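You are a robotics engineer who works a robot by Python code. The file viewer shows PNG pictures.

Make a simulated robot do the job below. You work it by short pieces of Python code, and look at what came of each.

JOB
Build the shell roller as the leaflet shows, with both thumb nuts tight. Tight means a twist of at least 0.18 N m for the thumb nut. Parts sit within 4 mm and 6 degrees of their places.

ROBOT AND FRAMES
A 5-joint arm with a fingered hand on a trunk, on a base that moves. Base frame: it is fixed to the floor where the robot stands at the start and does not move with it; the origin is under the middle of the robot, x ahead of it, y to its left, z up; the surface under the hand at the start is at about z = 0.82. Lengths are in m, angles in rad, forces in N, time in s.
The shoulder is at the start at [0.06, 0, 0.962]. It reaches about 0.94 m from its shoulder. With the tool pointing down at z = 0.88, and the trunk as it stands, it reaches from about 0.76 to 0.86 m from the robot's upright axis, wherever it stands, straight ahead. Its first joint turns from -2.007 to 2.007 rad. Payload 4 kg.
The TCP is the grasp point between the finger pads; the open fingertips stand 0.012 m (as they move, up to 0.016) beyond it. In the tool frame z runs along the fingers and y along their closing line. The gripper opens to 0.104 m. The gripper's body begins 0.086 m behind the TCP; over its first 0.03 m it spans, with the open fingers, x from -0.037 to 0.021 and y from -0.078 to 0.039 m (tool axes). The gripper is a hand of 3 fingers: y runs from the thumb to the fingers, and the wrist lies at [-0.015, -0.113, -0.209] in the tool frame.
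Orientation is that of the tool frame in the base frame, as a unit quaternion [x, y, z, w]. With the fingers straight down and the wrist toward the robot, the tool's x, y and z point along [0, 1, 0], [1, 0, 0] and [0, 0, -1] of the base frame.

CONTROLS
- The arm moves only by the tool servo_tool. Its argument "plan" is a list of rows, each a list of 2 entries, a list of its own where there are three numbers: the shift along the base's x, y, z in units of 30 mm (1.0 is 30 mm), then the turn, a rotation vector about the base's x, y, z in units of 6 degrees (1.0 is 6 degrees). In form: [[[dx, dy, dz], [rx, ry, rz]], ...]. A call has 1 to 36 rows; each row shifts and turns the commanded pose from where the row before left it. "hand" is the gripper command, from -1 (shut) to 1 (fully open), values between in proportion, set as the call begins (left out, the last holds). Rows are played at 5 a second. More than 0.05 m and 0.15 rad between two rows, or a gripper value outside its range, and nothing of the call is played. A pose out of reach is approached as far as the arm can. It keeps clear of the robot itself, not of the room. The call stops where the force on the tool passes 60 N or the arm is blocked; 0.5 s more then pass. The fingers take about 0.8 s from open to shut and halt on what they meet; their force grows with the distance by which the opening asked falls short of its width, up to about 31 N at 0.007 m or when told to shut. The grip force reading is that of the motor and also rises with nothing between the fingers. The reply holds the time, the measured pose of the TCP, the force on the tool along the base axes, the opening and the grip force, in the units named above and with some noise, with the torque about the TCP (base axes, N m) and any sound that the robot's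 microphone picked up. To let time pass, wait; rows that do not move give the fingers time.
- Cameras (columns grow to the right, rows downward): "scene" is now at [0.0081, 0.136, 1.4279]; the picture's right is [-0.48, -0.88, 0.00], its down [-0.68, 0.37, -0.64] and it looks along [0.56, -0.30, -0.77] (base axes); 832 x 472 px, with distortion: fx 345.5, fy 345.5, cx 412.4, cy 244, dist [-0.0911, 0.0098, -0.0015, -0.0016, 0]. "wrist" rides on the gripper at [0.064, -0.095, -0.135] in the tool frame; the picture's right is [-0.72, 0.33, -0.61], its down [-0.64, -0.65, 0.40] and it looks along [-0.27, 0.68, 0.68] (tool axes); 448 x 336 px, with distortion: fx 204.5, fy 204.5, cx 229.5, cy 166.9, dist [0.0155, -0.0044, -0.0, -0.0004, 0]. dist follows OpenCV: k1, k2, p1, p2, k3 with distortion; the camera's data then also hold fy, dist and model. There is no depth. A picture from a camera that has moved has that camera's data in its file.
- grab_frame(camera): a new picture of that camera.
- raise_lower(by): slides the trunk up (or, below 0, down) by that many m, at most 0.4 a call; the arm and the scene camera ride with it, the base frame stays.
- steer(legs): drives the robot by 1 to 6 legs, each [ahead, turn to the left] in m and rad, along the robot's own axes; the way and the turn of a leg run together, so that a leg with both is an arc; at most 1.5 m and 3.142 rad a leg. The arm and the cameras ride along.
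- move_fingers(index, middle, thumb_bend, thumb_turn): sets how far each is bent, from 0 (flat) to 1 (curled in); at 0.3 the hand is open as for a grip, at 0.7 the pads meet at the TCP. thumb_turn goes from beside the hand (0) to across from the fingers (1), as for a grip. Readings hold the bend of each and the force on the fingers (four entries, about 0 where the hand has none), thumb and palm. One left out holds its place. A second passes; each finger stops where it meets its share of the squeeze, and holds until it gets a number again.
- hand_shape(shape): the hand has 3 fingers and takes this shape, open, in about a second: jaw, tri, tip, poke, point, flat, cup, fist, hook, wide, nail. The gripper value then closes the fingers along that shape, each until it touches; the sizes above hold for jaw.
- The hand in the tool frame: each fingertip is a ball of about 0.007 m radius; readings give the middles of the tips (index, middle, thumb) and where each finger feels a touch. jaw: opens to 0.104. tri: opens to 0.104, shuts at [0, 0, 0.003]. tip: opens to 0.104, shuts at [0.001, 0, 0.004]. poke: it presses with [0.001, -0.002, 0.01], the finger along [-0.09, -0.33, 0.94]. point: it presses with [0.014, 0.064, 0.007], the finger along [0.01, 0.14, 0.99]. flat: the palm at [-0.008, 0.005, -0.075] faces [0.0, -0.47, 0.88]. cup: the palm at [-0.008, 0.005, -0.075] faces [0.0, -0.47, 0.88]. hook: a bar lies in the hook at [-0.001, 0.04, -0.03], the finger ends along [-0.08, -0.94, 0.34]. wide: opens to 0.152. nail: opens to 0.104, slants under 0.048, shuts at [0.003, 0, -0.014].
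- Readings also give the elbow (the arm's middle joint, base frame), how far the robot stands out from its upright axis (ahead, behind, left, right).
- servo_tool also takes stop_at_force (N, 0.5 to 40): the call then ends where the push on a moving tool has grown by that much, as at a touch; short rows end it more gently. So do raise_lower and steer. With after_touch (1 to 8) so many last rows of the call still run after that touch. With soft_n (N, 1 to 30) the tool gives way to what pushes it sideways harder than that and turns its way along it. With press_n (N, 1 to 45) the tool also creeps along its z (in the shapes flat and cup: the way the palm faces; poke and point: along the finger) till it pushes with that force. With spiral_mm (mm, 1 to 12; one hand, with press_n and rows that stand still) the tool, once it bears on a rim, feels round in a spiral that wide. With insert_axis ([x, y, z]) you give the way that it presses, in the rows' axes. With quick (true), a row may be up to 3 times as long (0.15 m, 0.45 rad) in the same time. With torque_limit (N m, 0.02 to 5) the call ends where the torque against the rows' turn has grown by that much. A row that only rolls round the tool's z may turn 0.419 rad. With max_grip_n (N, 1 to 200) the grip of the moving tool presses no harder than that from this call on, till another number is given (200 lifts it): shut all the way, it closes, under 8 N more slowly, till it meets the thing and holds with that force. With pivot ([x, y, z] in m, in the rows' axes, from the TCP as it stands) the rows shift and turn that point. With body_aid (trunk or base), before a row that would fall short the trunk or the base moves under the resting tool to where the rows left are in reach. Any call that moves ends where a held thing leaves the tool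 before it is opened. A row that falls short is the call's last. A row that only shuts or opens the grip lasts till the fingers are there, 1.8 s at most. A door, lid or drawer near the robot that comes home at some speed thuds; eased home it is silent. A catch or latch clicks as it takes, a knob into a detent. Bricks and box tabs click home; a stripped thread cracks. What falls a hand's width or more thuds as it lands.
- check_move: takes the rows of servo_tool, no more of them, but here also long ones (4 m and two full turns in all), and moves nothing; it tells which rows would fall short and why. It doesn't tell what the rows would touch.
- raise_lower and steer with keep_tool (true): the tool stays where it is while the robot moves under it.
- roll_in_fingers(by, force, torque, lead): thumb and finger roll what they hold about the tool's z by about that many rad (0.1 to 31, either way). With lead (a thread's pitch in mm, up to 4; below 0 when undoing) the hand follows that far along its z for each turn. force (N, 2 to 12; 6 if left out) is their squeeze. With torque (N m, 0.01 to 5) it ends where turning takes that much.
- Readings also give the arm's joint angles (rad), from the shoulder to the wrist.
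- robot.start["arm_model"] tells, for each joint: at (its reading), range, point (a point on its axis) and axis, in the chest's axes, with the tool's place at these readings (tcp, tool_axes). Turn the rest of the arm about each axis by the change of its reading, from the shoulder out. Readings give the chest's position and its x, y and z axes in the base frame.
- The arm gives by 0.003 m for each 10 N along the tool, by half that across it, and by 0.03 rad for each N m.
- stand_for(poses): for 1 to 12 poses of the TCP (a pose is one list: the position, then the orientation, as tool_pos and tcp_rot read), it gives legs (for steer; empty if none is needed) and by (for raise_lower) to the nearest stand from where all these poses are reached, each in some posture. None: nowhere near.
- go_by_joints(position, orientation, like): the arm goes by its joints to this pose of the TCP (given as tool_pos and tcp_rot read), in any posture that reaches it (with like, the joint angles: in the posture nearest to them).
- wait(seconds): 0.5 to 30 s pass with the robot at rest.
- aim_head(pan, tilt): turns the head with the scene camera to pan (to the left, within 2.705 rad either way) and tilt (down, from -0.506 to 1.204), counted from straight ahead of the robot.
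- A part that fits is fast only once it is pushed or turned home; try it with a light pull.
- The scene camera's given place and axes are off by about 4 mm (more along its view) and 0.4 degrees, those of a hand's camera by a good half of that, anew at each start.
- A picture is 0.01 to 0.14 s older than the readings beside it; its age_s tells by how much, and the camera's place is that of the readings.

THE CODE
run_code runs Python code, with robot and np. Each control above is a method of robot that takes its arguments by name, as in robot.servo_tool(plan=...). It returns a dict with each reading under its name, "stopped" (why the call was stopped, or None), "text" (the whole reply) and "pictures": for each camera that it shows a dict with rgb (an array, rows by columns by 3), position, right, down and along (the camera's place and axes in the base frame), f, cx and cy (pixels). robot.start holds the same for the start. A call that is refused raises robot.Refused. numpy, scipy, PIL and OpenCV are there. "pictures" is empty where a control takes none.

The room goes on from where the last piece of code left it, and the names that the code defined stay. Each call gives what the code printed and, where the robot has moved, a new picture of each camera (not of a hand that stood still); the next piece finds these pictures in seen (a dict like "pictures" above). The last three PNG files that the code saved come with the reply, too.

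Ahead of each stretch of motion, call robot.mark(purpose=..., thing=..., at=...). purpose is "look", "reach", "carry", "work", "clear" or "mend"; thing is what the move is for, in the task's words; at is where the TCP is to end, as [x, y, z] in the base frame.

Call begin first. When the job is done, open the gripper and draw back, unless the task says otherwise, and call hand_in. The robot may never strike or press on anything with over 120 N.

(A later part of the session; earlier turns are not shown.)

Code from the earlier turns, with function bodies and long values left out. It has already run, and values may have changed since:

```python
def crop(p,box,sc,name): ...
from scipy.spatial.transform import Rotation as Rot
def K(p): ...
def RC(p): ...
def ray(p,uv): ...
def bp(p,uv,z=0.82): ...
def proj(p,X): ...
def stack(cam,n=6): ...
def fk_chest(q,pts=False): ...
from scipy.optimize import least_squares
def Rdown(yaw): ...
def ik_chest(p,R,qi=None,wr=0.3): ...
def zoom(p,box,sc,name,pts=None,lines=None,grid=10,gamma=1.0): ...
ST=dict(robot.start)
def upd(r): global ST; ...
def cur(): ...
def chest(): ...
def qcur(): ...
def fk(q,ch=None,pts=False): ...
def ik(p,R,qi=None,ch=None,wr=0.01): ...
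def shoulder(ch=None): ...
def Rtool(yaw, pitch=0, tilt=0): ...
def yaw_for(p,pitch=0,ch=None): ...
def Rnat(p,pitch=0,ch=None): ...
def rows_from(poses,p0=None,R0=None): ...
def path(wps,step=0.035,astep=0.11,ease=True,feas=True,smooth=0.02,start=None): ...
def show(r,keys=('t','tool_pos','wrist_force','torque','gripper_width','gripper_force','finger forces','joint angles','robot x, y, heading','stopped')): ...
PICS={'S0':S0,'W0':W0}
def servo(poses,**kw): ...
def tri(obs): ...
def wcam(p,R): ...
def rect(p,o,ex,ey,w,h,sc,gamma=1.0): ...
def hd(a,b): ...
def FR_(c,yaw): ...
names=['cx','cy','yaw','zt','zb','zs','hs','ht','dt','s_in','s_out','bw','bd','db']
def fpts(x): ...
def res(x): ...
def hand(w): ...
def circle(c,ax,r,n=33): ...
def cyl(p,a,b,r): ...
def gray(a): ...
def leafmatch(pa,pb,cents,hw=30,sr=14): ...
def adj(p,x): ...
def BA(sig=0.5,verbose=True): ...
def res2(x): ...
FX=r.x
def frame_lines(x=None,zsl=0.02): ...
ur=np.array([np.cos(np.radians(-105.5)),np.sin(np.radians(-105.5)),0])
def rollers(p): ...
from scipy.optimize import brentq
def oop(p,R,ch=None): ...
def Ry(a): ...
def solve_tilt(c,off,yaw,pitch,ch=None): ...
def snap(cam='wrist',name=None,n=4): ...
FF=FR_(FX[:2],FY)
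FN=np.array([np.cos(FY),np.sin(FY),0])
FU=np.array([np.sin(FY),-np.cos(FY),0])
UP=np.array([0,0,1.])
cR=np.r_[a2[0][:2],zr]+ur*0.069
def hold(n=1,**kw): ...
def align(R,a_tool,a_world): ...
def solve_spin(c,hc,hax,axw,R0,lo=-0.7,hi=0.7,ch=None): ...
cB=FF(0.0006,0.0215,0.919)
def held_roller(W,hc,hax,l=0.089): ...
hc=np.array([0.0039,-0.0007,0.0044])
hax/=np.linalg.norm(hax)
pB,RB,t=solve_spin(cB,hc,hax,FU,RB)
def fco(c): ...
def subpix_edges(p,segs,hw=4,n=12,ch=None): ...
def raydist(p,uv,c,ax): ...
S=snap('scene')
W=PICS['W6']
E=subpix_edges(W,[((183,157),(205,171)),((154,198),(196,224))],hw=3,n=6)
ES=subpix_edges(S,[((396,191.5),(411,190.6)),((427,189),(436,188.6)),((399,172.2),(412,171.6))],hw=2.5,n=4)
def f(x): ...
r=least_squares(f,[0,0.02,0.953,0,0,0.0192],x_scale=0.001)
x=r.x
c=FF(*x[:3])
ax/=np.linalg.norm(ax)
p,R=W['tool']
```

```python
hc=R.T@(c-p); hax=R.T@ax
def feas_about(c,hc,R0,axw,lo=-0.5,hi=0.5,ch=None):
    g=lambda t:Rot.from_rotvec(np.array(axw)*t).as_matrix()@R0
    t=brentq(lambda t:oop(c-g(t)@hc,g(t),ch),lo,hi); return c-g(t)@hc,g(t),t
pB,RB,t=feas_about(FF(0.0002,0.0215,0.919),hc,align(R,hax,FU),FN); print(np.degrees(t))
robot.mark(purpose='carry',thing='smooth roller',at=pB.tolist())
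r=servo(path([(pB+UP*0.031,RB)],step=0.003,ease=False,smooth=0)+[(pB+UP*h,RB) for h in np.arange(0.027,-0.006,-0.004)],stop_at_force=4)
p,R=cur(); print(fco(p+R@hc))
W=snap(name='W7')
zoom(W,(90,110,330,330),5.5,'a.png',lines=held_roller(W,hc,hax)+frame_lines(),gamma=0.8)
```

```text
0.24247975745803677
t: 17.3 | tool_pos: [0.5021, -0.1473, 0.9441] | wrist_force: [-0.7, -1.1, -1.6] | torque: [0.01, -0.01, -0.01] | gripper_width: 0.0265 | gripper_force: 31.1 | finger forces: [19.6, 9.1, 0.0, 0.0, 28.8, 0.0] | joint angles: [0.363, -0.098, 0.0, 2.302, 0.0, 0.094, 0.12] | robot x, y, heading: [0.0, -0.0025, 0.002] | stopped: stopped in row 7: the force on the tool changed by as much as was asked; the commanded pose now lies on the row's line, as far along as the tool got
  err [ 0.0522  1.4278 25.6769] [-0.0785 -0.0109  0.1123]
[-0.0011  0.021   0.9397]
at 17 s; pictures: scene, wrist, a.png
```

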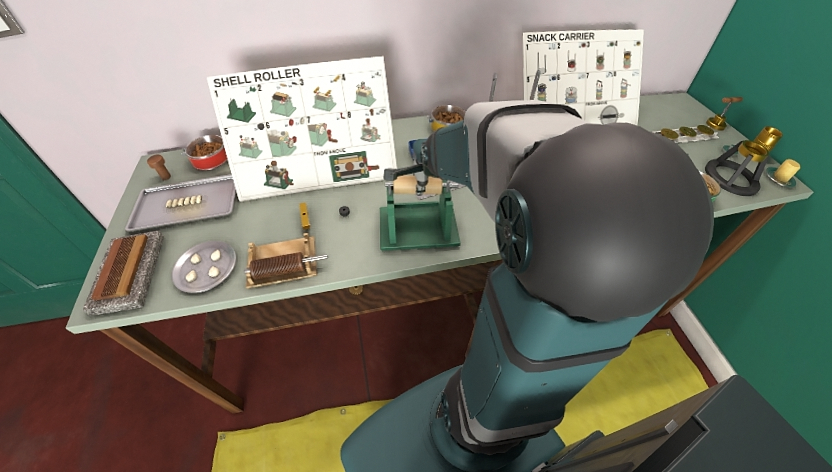

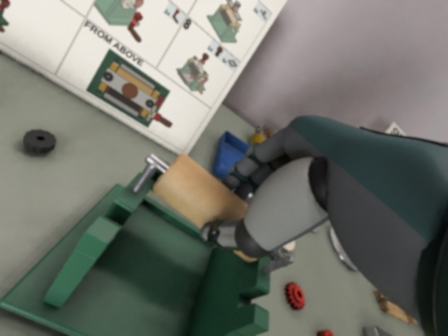

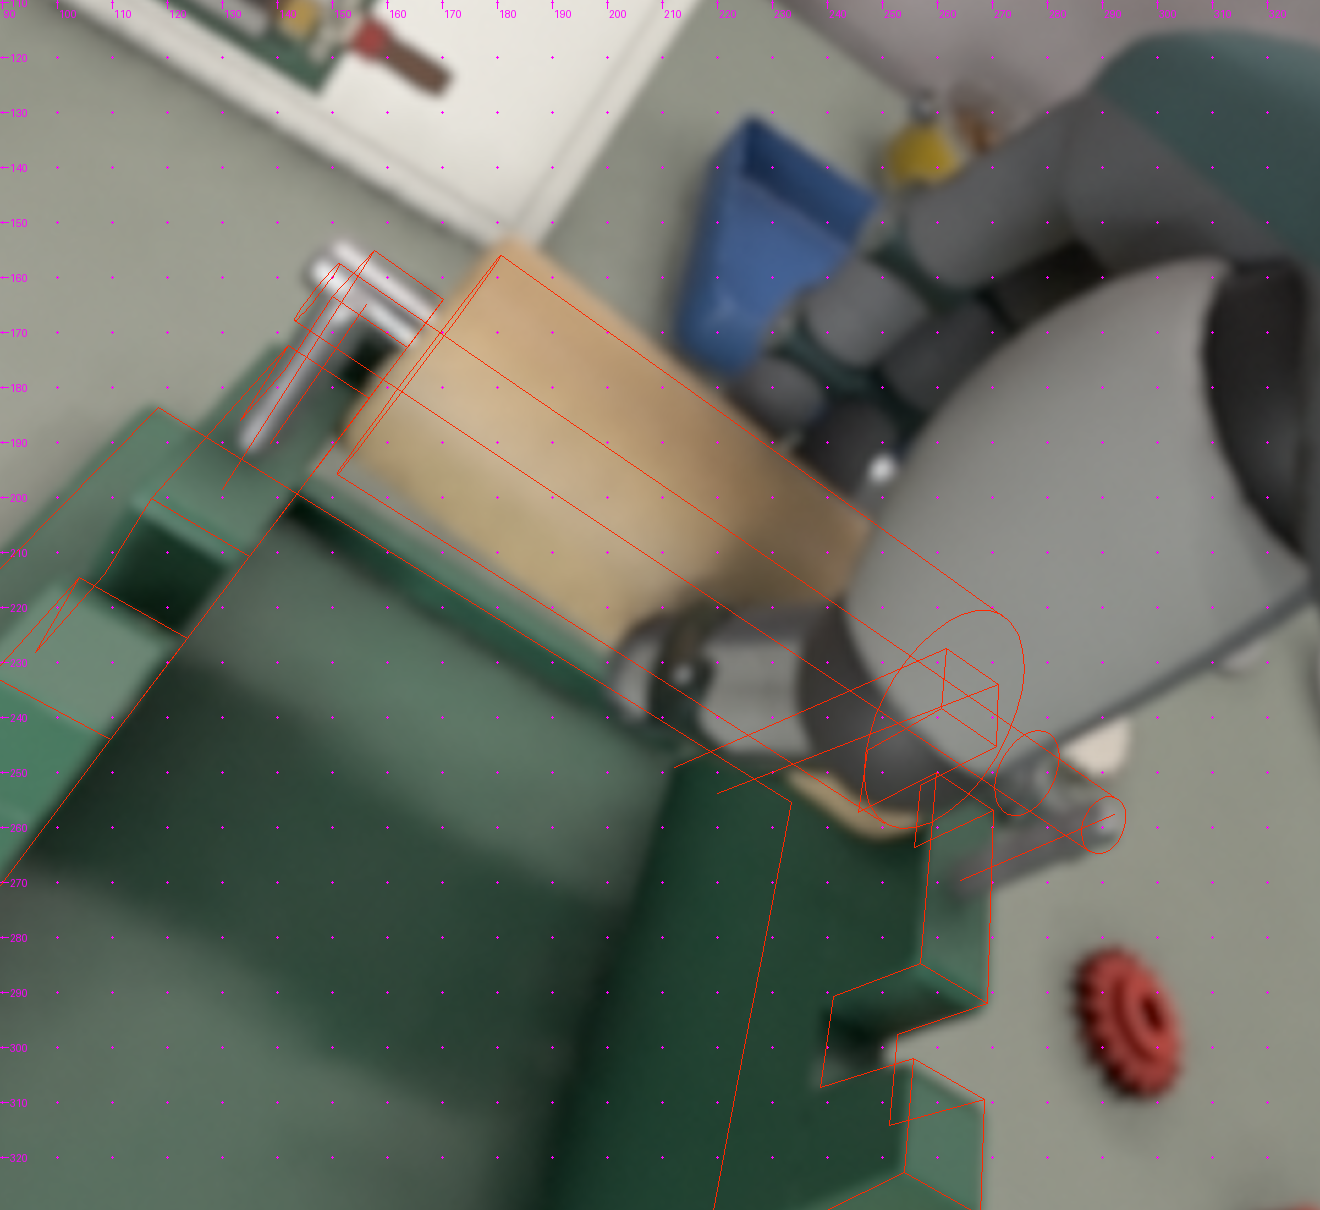

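```python
S=snap('scene',n=6)
zoom(W,(100,140,200,235),12,'a.png',gamma=0.8)
zoom(W,(220,225,320,330),11,'b.png',gamma=0.7)
zoom(S,(375,160,465,215),14,'c.png',gamma=0.8)
print(fk(qcur())[0],cur()[0])
```

```text
[ 0.5032 -0.1478  0.9425] [ 0.5021 -0.1473  0.9441]
at 17 s; pictures: a.png, b.png, c.png
```

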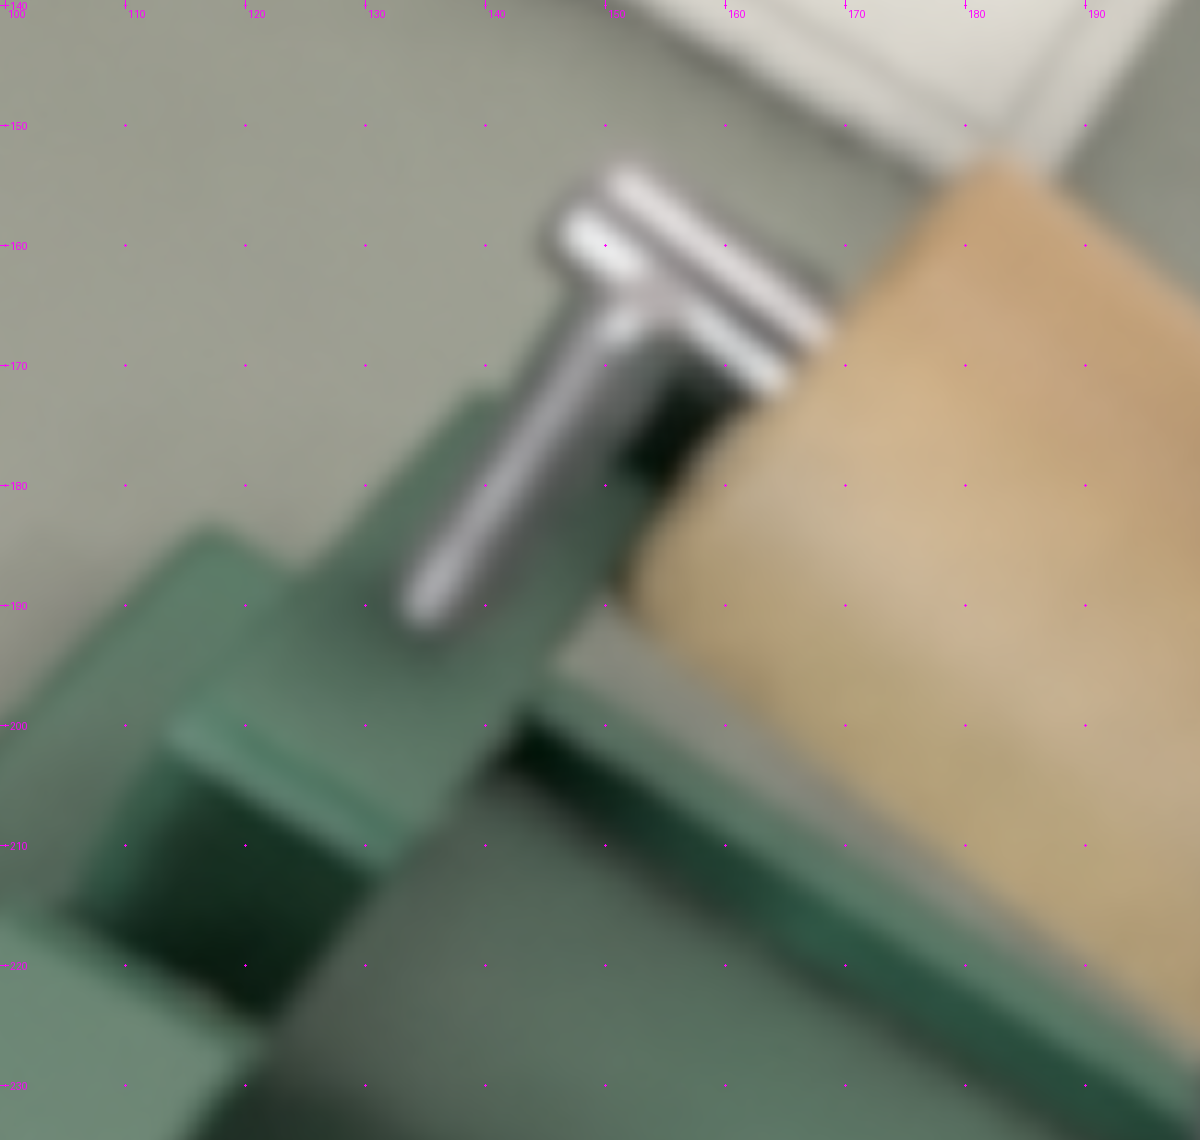

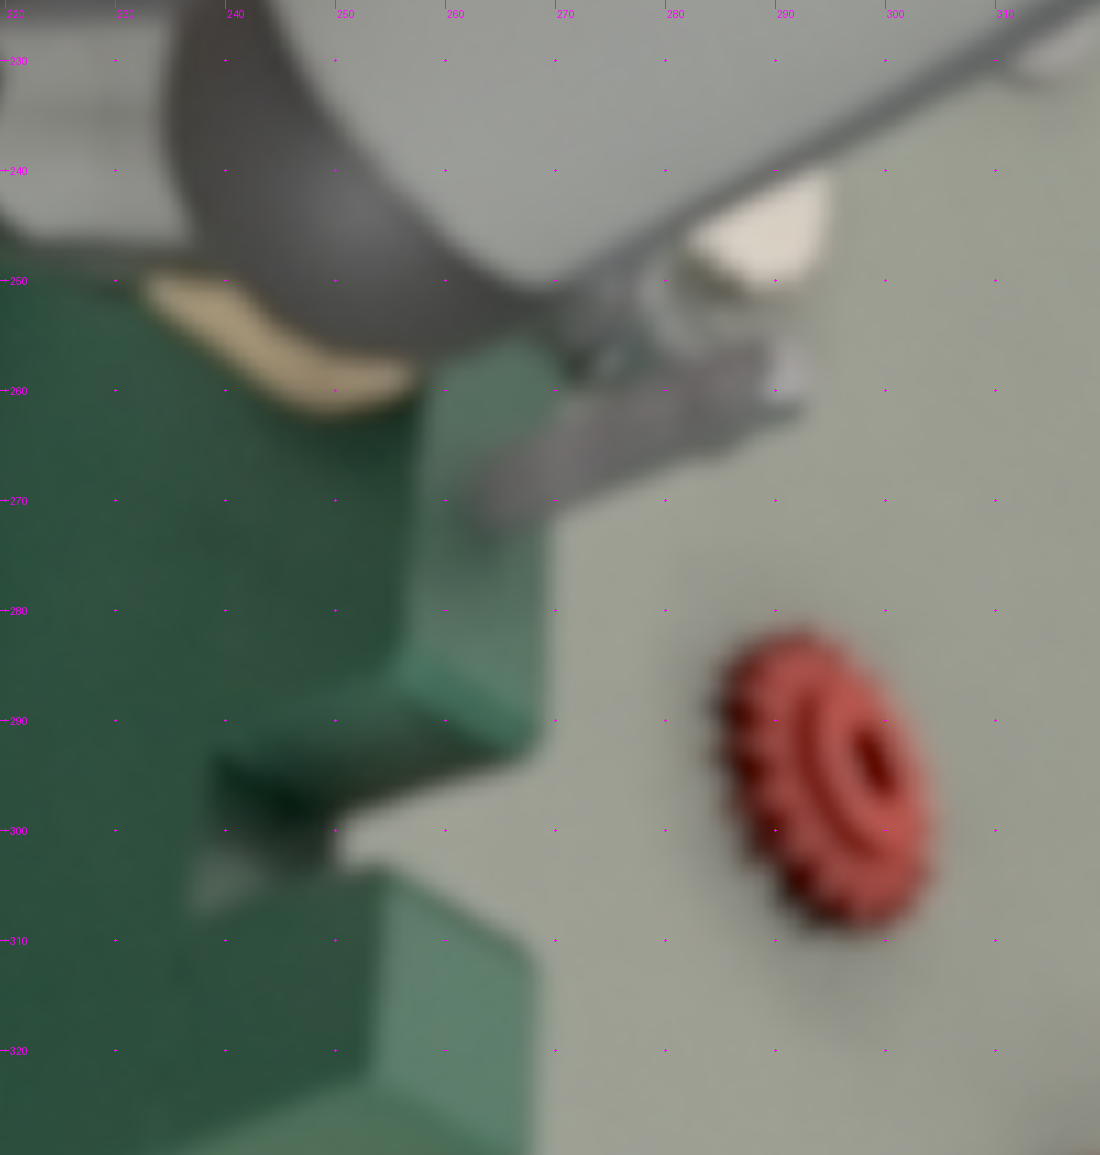

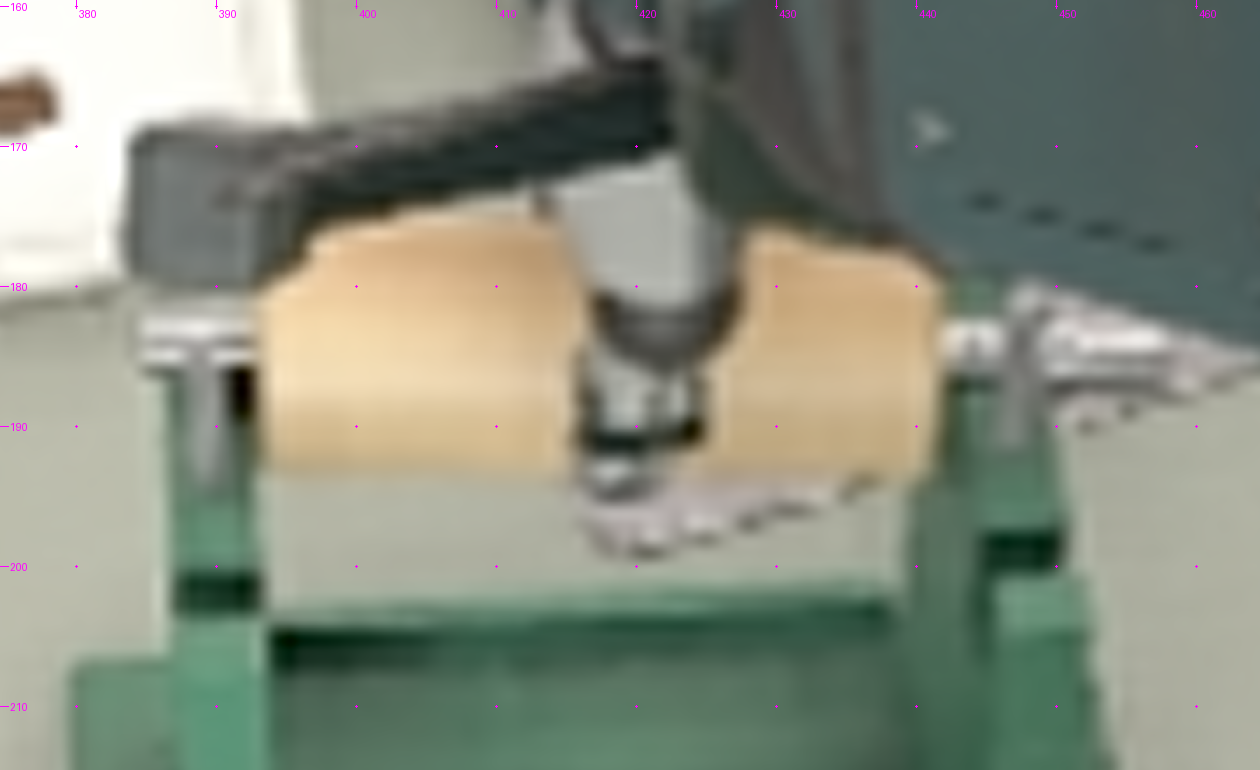

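```python
W7=PICS['W7']
def w7pts(x,ch_,zsl):
    d=dict(zip(names,x)); F=FR_(x[:2],x[2]); g=type('o',(),d); Lo,Li,Ri,Ro=-g.hs-g.ht,-g.hs+g.ht,g.hs-g.ht,g.hs+g.ht
    return [(F(Lo,-g.s_in+ch_*0.7,g.zt),(117.5,197.5)),(F(Li,-g.s_in+ch_*0.7,g.zt),(134,208.5)),(F(Lo,-g.s_in-ch_*0.3,g.zt-ch_),(113,201)),(F(Li,-g.s_in-ch_*0.3,g.zt-ch_),(130.5,212.5)),
     (F(Lo,-g.s_out,g.zt),(100.5,215)),(F(Li,-g.s_out,g.zt),(121,227)),(F(-g.hs,0,g.zt),(135.5,189.2)),(F(-g.hs,0,g.zs),(153.5,164.5)),
     (F(Ri,-g.s_in+ch_*0.7,g.zt),(256.3,283)),(F(Ro,-g.s_in+ch_*0.7,g.zt),(269.3,289.5)),(F(Ri,-g.s_in-ch_*0.3,g.zt-ch_),(255,287)),(F(Ro,-g.s_in-ch_*0.3,g.zt-ch_),(267,293.5)),
     (F(Ri,-g.s_out,g.zt),(254.5,303)),(F(Ro,-g.s_out,g.zt),(268.3,311)),(F(Ri,-g.dt,g.zt),(253,322.7)),(F(Ro,-g.dt,g.zt),(268,330)),(F(Ri,-g.s_in-ch_*0.3,g.zt-zsl),(238.7,293)),(F(g.hs,0,g.zt),(264,270)),(F(g.hs,0,g.zs),(290.5,258.5)),(F(-g.bw,g.bd,g.zb),(117,182.5))]
def f(x):
    C=adj(W7,x[16:22]); w=w7pts(x[:14],x[14],x[15])
    return np.r_[res2(x[:14])/0.7,(proj(C,[a for a,b in w])-[b for a,b in w]).ravel()/0.6,x[16:19]/0.0008,x[19:22]/0.003]
r=least_squares(f,np.r_[FX,0.002,0.02,np.zeros(6)],x_scale=0.001); print({k:round(float(v),4) for k,v in zip(names,r.x)},np.degrees(r.x[2]),r.x[14:16],r.x[16:19]*1e3,np.degrees(r.x[19:22])); print(np.round(r.fun[-46:],1))
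FX=r.x[:14].copy(); FY=FX[2]; FF=FR_(FX[:2],FY); FN=np.array([np.cos(FY),np.sin(FY),0]); FU=np.array([np.sin(FY),-np.cos(FY),0])
C=adj(W7,r.x[16:22]); print('cam shift in frame axes',fco(C['position'])-fco(W7['position']))
E=subpix_edges(C,[((189,156.5),(208,171)),((156,195),(196,225)),((236,253.5),(244,259.5))],hw=2.5,n=6); ES=subpix_edges(S,[((396,193.4),(411,193.6)),((427,193.8),(433,193.8))],hw=2,n=4)
EL=subpix_edges(C,[((171,164),(179,155)),((153,184),(161,174.5))],hw=2.5,n=4)
def f(x):
    c=FF(x[0],x[1],x[2]); ax=FU+x[3]*FN+x[4]*UP; ax/=np.linalg.norm(ax); rr=x[5]
    r=[(abs(raydist(C,e,c,ax))-rr)*1e3/0.4 for e in E]+[(abs(raydist(S,e,c,ax))-rr)*1e3/1.5 for e in ES]
    r+=[(proj(C,c-ax*0.068)-(148,156))/1,(proj(S,c-ax*0.068)-(384.5,183.6))/0.7,raydist(S,[(444,184)],c,ax)*1e3/1.0,[(rr-0.0192)/0.0003]]
    for pic,ring,pts,s in((C,-1,np.vstack(EL),0.5),(C,1,[(249,262.3),(254,261.3),(257.5,258.5)],0.5)):
        cc=proj(pic,circle(c+ring*ax*x[6],ax,rr,300)); r.append(np.array([np.linalg.norm(cc-q,axis=1).min() for q in pts])/s)
    p,R=W7['tool']; h=R.T@(c-p); r+=[[(h[1]+0.0015)/0.001,(h[2]-0.0044)/0.0015]]
    return np.concatenate(r)
r=least_squares(f,[0,0.021,0.94,0,-0.04,0.0192,0.051],x_scale=0.001); print(r.x,np.round(r.fun,1))
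x=r.x; c=FF(*x[:3]); ax=FU+x[3]*FN+x[4]*UP; ax/=np.linalg.norm(ax); p,R=W7['tool']; print(R.T@(c-p),R.T@ax,fco(c-ax*0.061),fco(c+ax*0.061))
zoom(C,(90,135,310,335),6,'a.png',lines=cyl(C,c-ax*0.068,c+ax*0.089,0.005)+cyl(C,c-ax*x[6],c+ax*x[6],0.0192)+frame_lines(),gamma=0.8)
```

```text
{'cx': 0.4831, 'cy': -0.1363, 'yaw': -0.4266, 'zt': 0.9337, 'zb': 0.8368, 'zs': 0.9641, 'hs': 0.0614, 'ht': 0.0066, 'dt': 0.0403, 's_in': 0.0151, 's_out': 0.0281, 'bw': 0.0892, 'bd': 0.0636, 'db': 0.0547} -24.441908905373523 [0.0023 0.0225] [0.5347 0.3412 1.3219] [-0.0563  0.08   -0.0283]
[-2.   0.2  0.4 -0.2  0.   1.4  0.9  0.1  0.3 -0.5 -0.6 -1.6  2.   0.6
  0.1  0.6  0.6 -0.6 -0.8  0.9 -0.9 -1.  -0.5  0.5  0.9  0.2 -0.3 -0.5
  0.7  0.3 -0.8  1.  -0.3 -0.9 -0.5 -0.3  0.8 -0.6  0.   1.   0.7  0.4
  1.7 -0.3  0.5 -0.2]
cam shift in frame axes [ 0.0009  0.001  -0.0006]
[-0.0023  0.021   0.9402 -0.0235 -0.0763  0.0195  0.0508] [-0.3 -0.5 -0.4  0.5  0.5  0.6 -0.3 -1.5  0.1  0.1 -0.3  3.2 -0.1 -0.5
 -0.5 -0.7 -0.7 -0.5  0.9  0.6 -2.  -0.5  0.7  2.3  2.1  2.2  0.4 -0.3
  0.8 -0.1  2.8  1.   1.9  0.2  1.1  0.8  0.1  0.7  2.   1.   0.9  0.8
  1.  -0.2 -0.3]
[ 0.004  -0.0017  0.004 ] [-0.9999 -0.0028 -0.0138] [-0.0631  0.0224  0.9449] [0.0585 0.0196 0.9356]
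at 17 s; pictures: a.png
```

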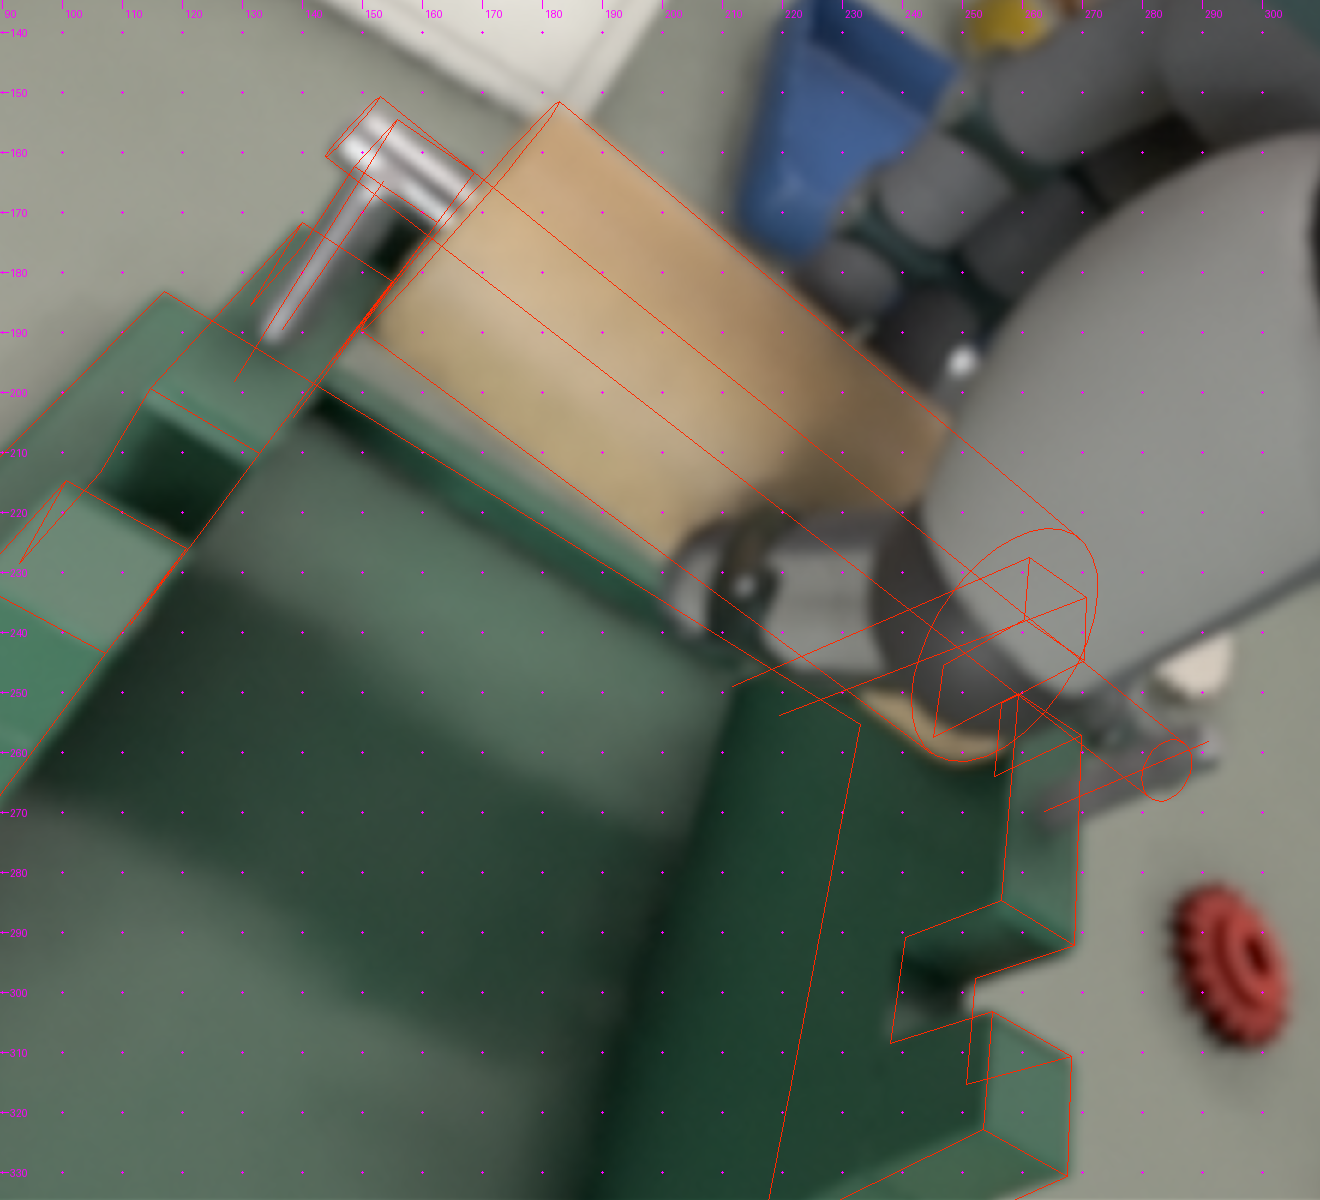

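```python
p,R=cur(); hc=np.array([0.004,-0.0017,0.004])
q=p+FU*0.0027+FN*0.0003
r=servo([(p+FU*0.0015,R),(q,R),(q,R)]+[(q-UP*h,R) for h in np.arange(0.003,0.028,0.003)],stop_at_force=7)
p,R=cur(); print(fco(p+R@hc))
W=snap(name='W8'); S=snap('scene')
zoom(W,(90,110,330,330),5.5,'a.png',lines=frame_lines(),gamma=0.8)
zoom(S,(375,160,465,215),12,'c.png',gamma=0.8)
```

```text
t: 20.0 | tool_pos: [0.5, -0.1476, 0.9257] | wrist_force: [-3.0, 1.5, -2.1] | torque: [-0.01, 0.04, 0.07] | gripper_width: 0.0255 | gripper_force: 31.0 | finger forces: [16.4, 9.2, 0.0, 0.0, 29.7, 0.0] | joint angles: [0.367, -0.068, 0.0, 2.33, 0.0, 0.038, 0.115] | robot x, y, heading: [0.0, -0.0025, 0.002] | stopped: stopped in row 11: the force on the tool changed by as much as was asked; the commanded pose now lies on the row's line, as far along as the tool got
  err [-1.2559  2.2822  8.6   ] [-0.2537 -0.0242 -0.0271]
[-0.0011  0.0192  0.9218]
at 20 s; pictures: scene, wrist, a.png, c.png
```

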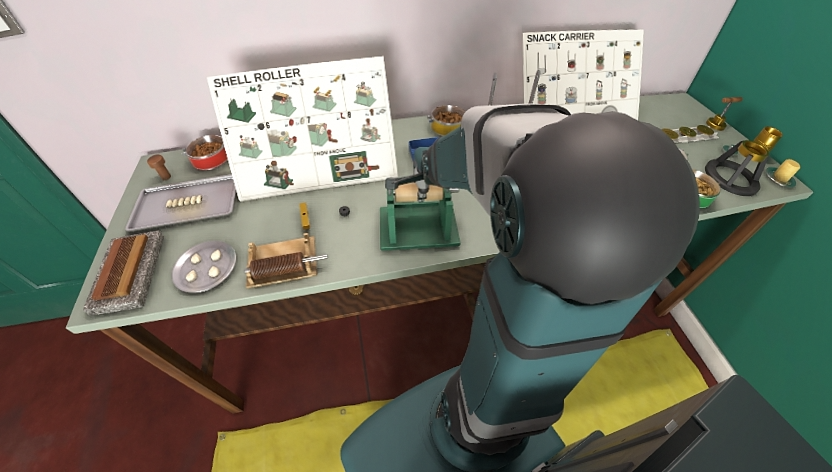

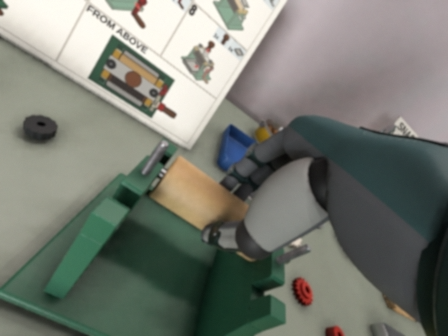

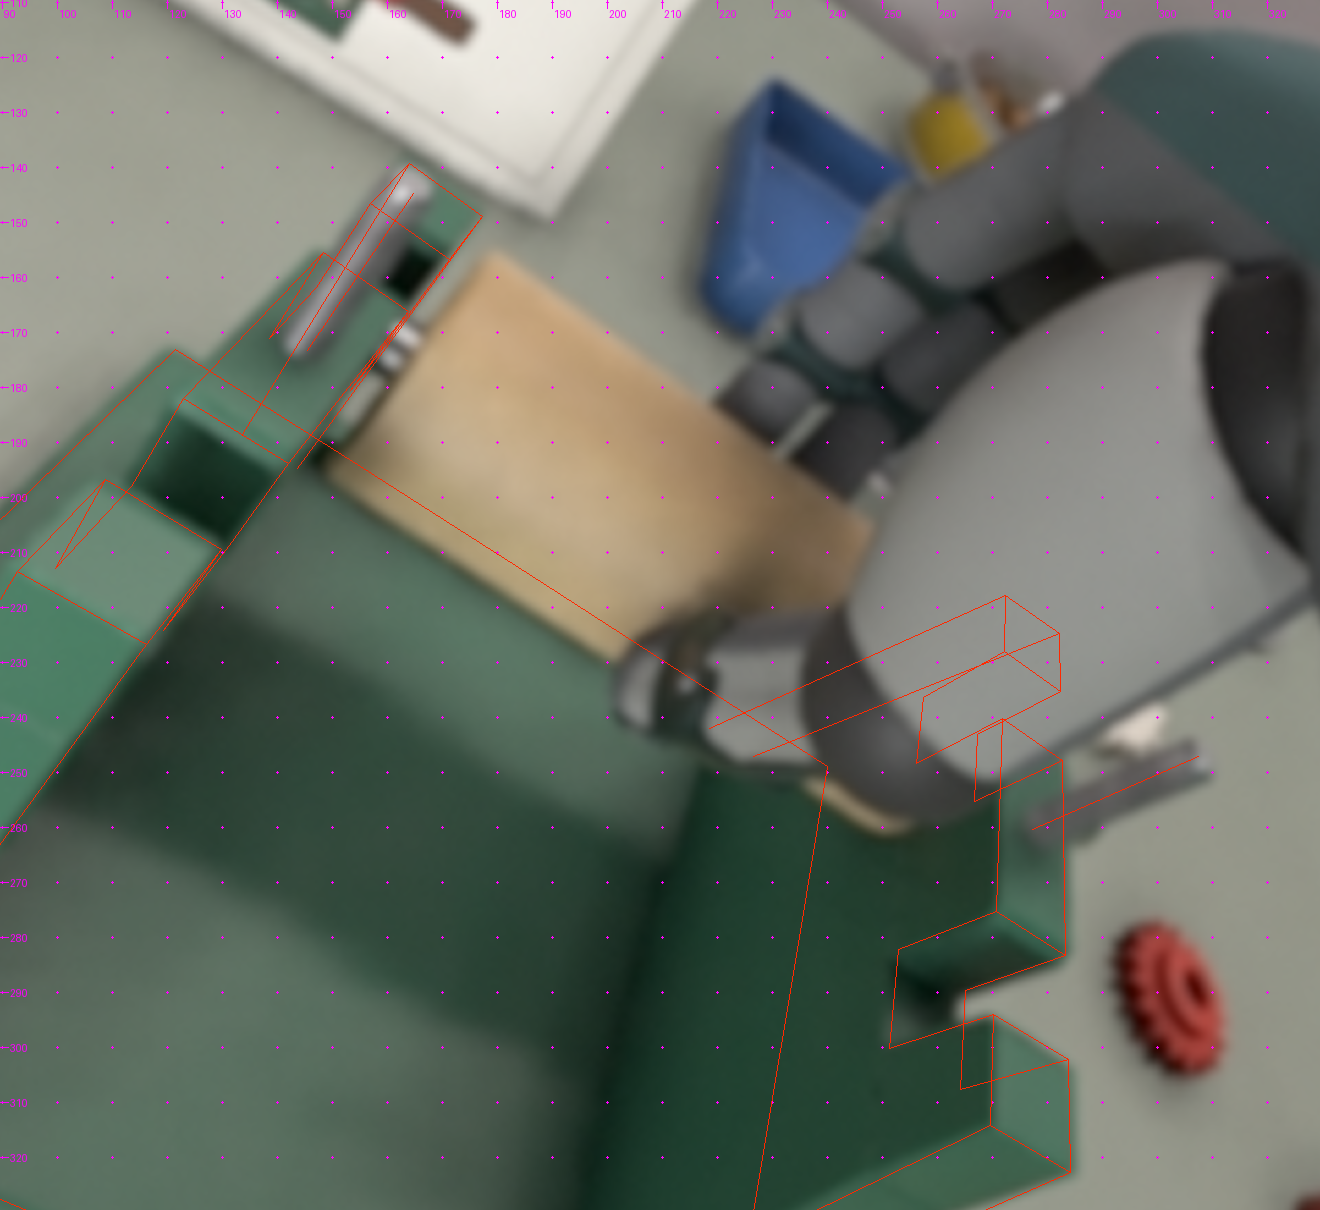

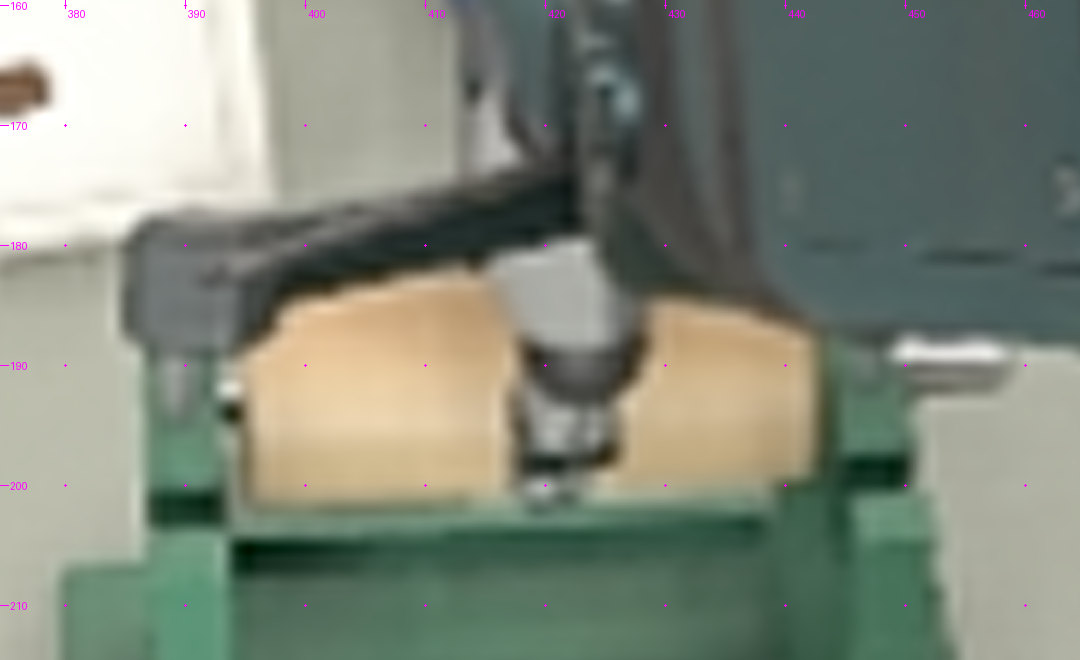

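```python
p,R=cur(); q=p-FN*0.0007
robot.mark(purpose='carry',thing='smooth roller',at=(q-UP*0.003).tolist())
r=servo([(q-UP*h,R) for h in (0.0015,0.003,0.0045,0.006)],stop_at_force=6)
p,R=cur(); print(fco(p+R@hc))
robot.mark(purpose='clear',thing='smooth roller',at=(p+UP*0.075).tolist())
r=servo([(p,R)]*3+path([(p+UP*0.075,R)],step=0.02),hand=hand(0.058))
W=snap(name='W9'); S=snap('scene')
def seated(p,n,z=0.918,l=0.089): return cyl(p,FF(-0.068,n,z),FF(l,n,z),0.005)+cyl(p,FF(-0.0508,n,z),FF(0.0508,n,z),0.0193)
zoom(W,(50,140,290,336),5.5,'a.png',lines=frame_lines()+seated(W,0.0216),gamma=0.8)
zoom(S,(375,160,465,215),12,'c.png',gamma=0.8,lines=seated(S,0.0216))
```

```text
t: 21.4 | tool_pos: [0.5001, -0.1478, 0.9267] | wrist_force: [-2.6, 0.9, -1.5] | torque: [-0.02, 0.03, 0.12] | gripper_width: 0.0265 | gripper_force: 30.8 | finger forces: [17.7, 9.7, 0.0, 0.0, 30.6, 0.0] | joint angles: [0.365, -0.066, 0.0, 2.332, 0.0, 0.035, 0.115] | robot x, y, heading: [0.0, -0.0025, 0.002] | stopped: stopped in row 4: the force on the tool changed by as much as was asked; the commanded pose now lies on the row's line, as far along as the tool got
  err [ 0.7373 -0.4896  7.    ] [-0.0101  0.0069  0.0966]
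[-0.0009  0.0194  0.9228]
t: 24.4 | tool_pos: [0.5007, -0.1472, 1.0025] | wrist_force: [0.2, -0.3, 0.0] | torque: [0.01, 0.02, 0.0] | gripper_width: 0.0578 | gripper_force: 0.0 | finger forces: [0.0, 0.0, 0.0, 0.0, 0.0, 0.0] | joint angles: [0.365, -0.182, 0.0, 2.204, 0.0, 0.274, 0.119] | robot x, y, heading: [0.0, -0.0025, 0.002] | stopped: None
  err [0.6 0.6 0.8] [ 0.2429 -0.0448 -0.0434]
at 24 s; pictures: scene, wrist, a.png, c.png
```

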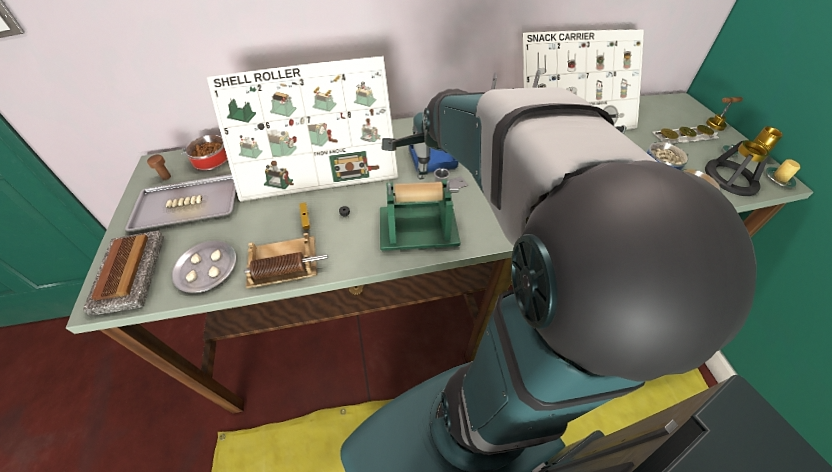

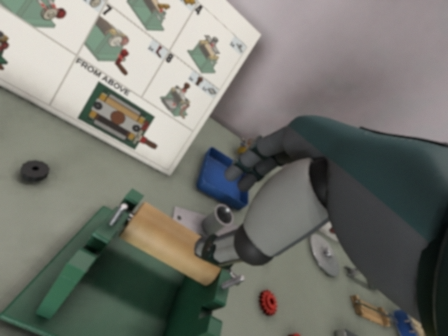

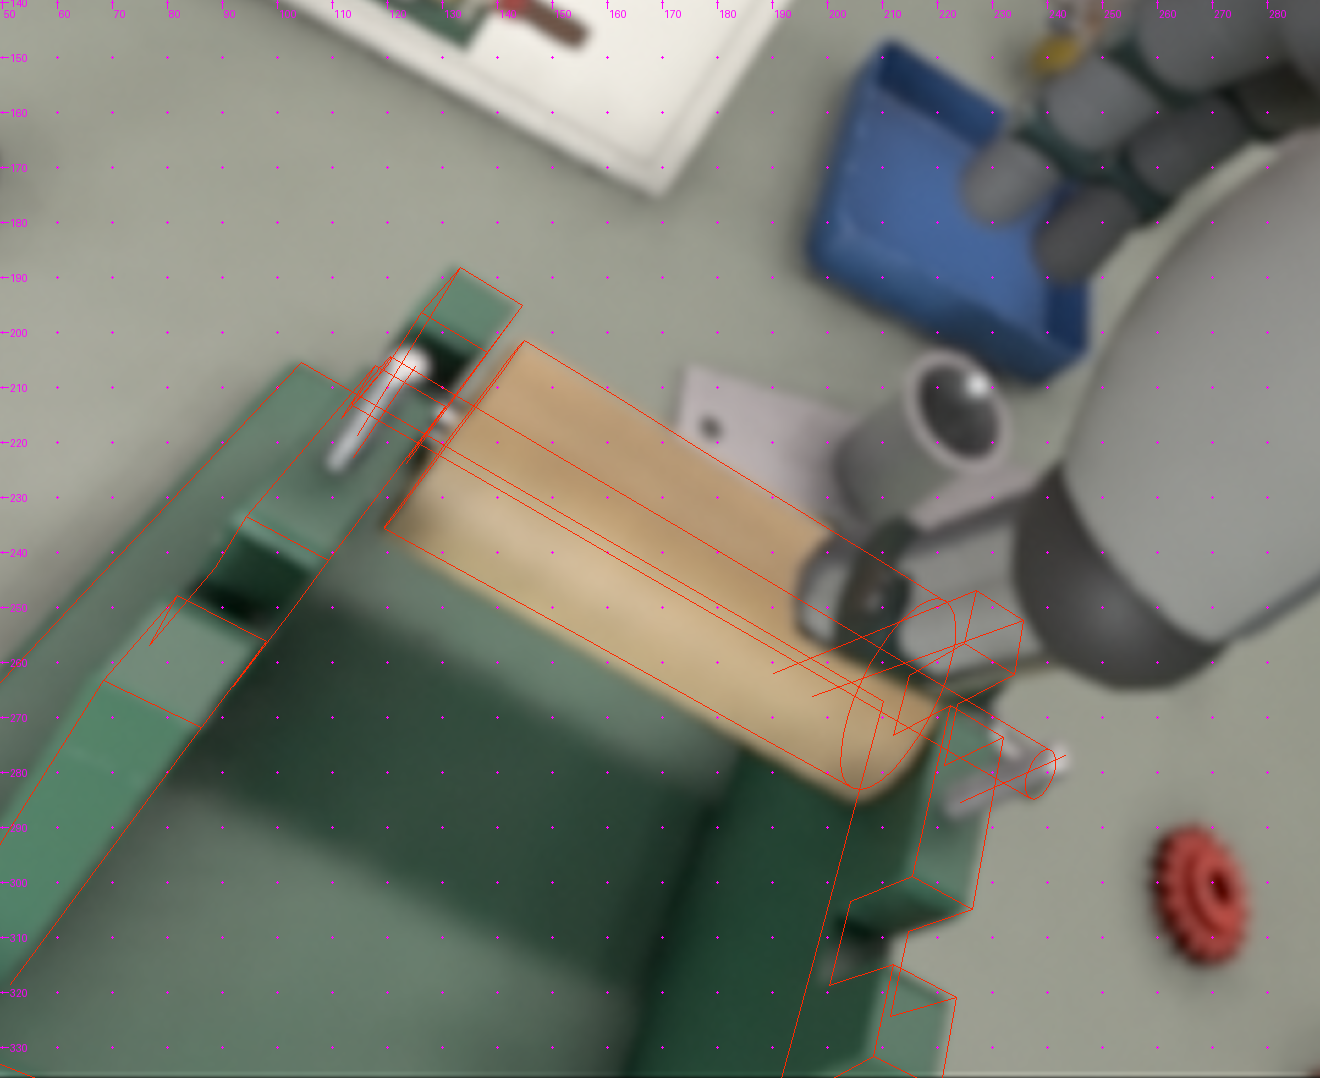

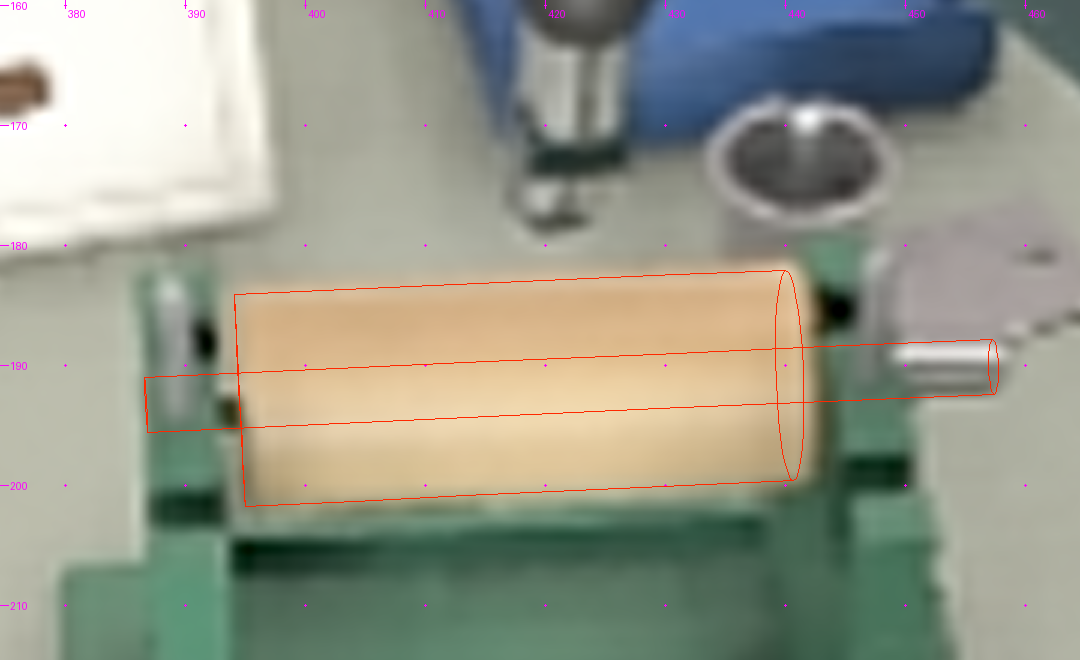

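```python
def drive_pred(legs,pose=None):
    if pose is None:
        c,A=chest(); pose=[c[0],c[1],np.arctan2(A[1,0],A[0,0])]
    x,y,h=pose
    for L,th in legs:
        if abs(th)<1e-6: x+=L*np.cos(h); y+=L*np.sin(h)
        else: x+=L*(np.sin(h+th)-np.sin(h))/th; y+=L*(np.cos(h)-np.cos(h+th))/th; h+=th
    return np.array([x,y,h])
def ch_of(pose,z=None): return np.array([pose[0],pose[1],chest()[0][2] if z is None else z]),Rot.from_rotvec([0,0,pose[2]]).as_matrix()
off=np.array([0,-0.0005,0.0045])
pg,Rg,tl=solve_tilt(cR+ur*0.005,off,np.radians(-15.4),np.radians(-30)); print(pg,np.degrees(tl),ik(pg,Rg))
hc=Rg.T@(cR-pg); hax=Rg.T@ur
cF=FF(0.0005,-0.0216,0.918)
for sy in [0.04,0.05,0.06,0.07]:
    h=np.radians(-42); ch=ch_of([-0.10-0.06*np.cos(h),sy-0.06*np.sin(h),h])
    R=align(Rtool(FY,np.radians(45),tl),hax,FU); p=cF-R@hc
    print(sy,np.degrees(oop(p,R,ch)),ik(p,R,ch=ch)[0],ik(p+UP*0.08,R,ch=ch)[0])
ph=pg-Rg[:,2]*0.025+UP*0.035
p,R=cur()
ps=path([(p+np.array([0.0,0.07,0.015]),Rtool(np.radians(-15),np.radians(0))),(np.array([0.515,0.09,0.99]),Rtool(np.radians(-12),np.radians(-24),tl)),(ph,Rg)]); print(len(ps),path.worst)
robot.mark(purpose='reach',thing='ridged roller',at=pg.tolist())
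servo(ps,hand=hand(0.056))
W=snap(name='W10')
def rackR(p): return cyl(p,cR-ur*0.068,cR+ur*0.106,0.005)+cyl(p,cR-ur*0.051,cR+ur*0.052,0.0198)
zoom(W,(70,90,330,300),5,'a.png',lines=rackR(W),gamma=0.8)
```

```text
[0.512  0.1807 0.8563] 5.860456393333122 (array([-0.3134,  0.3698,  1.8129,  0.81  ,  0.6388]), np.float64(5.509921246436505e-10), np.float64(1.8696612925057946e-05))
0.04 -1.449545806689421 [-0.4045  0.3181  2.2855 -0.896   0.0743] [-0.4045  0.1272  2.2373 -0.6569  0.0743]
0.05 0.05425547667729594 [-0.3886  0.3241  2.2754 -0.8919  0.0712] [-0.3886  0.1347  2.2274 -0.6545  0.0712]
0.06 1.529937038733774 [-0.3728  0.3303  2.2648 -0.8874  0.0682] [-0.3728  0.1425  2.217  -0.6519  0.0682]
0.07 2.9753745518464876 [-0.3572  0.3368  2.2536 -0.8826  0.0652] [-0.3572  0.1507  2.206  -0.649   0.0652]
13 [np.float64(5.292971513211155e-06), np.float64(0.05053686159734326)]
t: 27.4 | tool_pos: [0.5245, 0.1727, 0.9102] | wrist_force: [-0.4, 0.1, -0.3] | torque: [0.06, 0.01, -0.02] | gripper_width: 0.0564 | gripper_force: 0.0 | finger forces: [0.0, 0.1, 0.0, 0.0, 0.0, 0.0] | joint angles: [-0.291, 0.328, 0.0, 1.712, 0.0, 0.948, 0.613] | robot x, y, heading: [0.0, -0.0025, 0.002] | stopped: None
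  err [ 1.1445 -2.2579 -2.6684] [ 0.0399 -0.2921  0.2173]
at 27 s; pictures: scene, wrist, a.png
```

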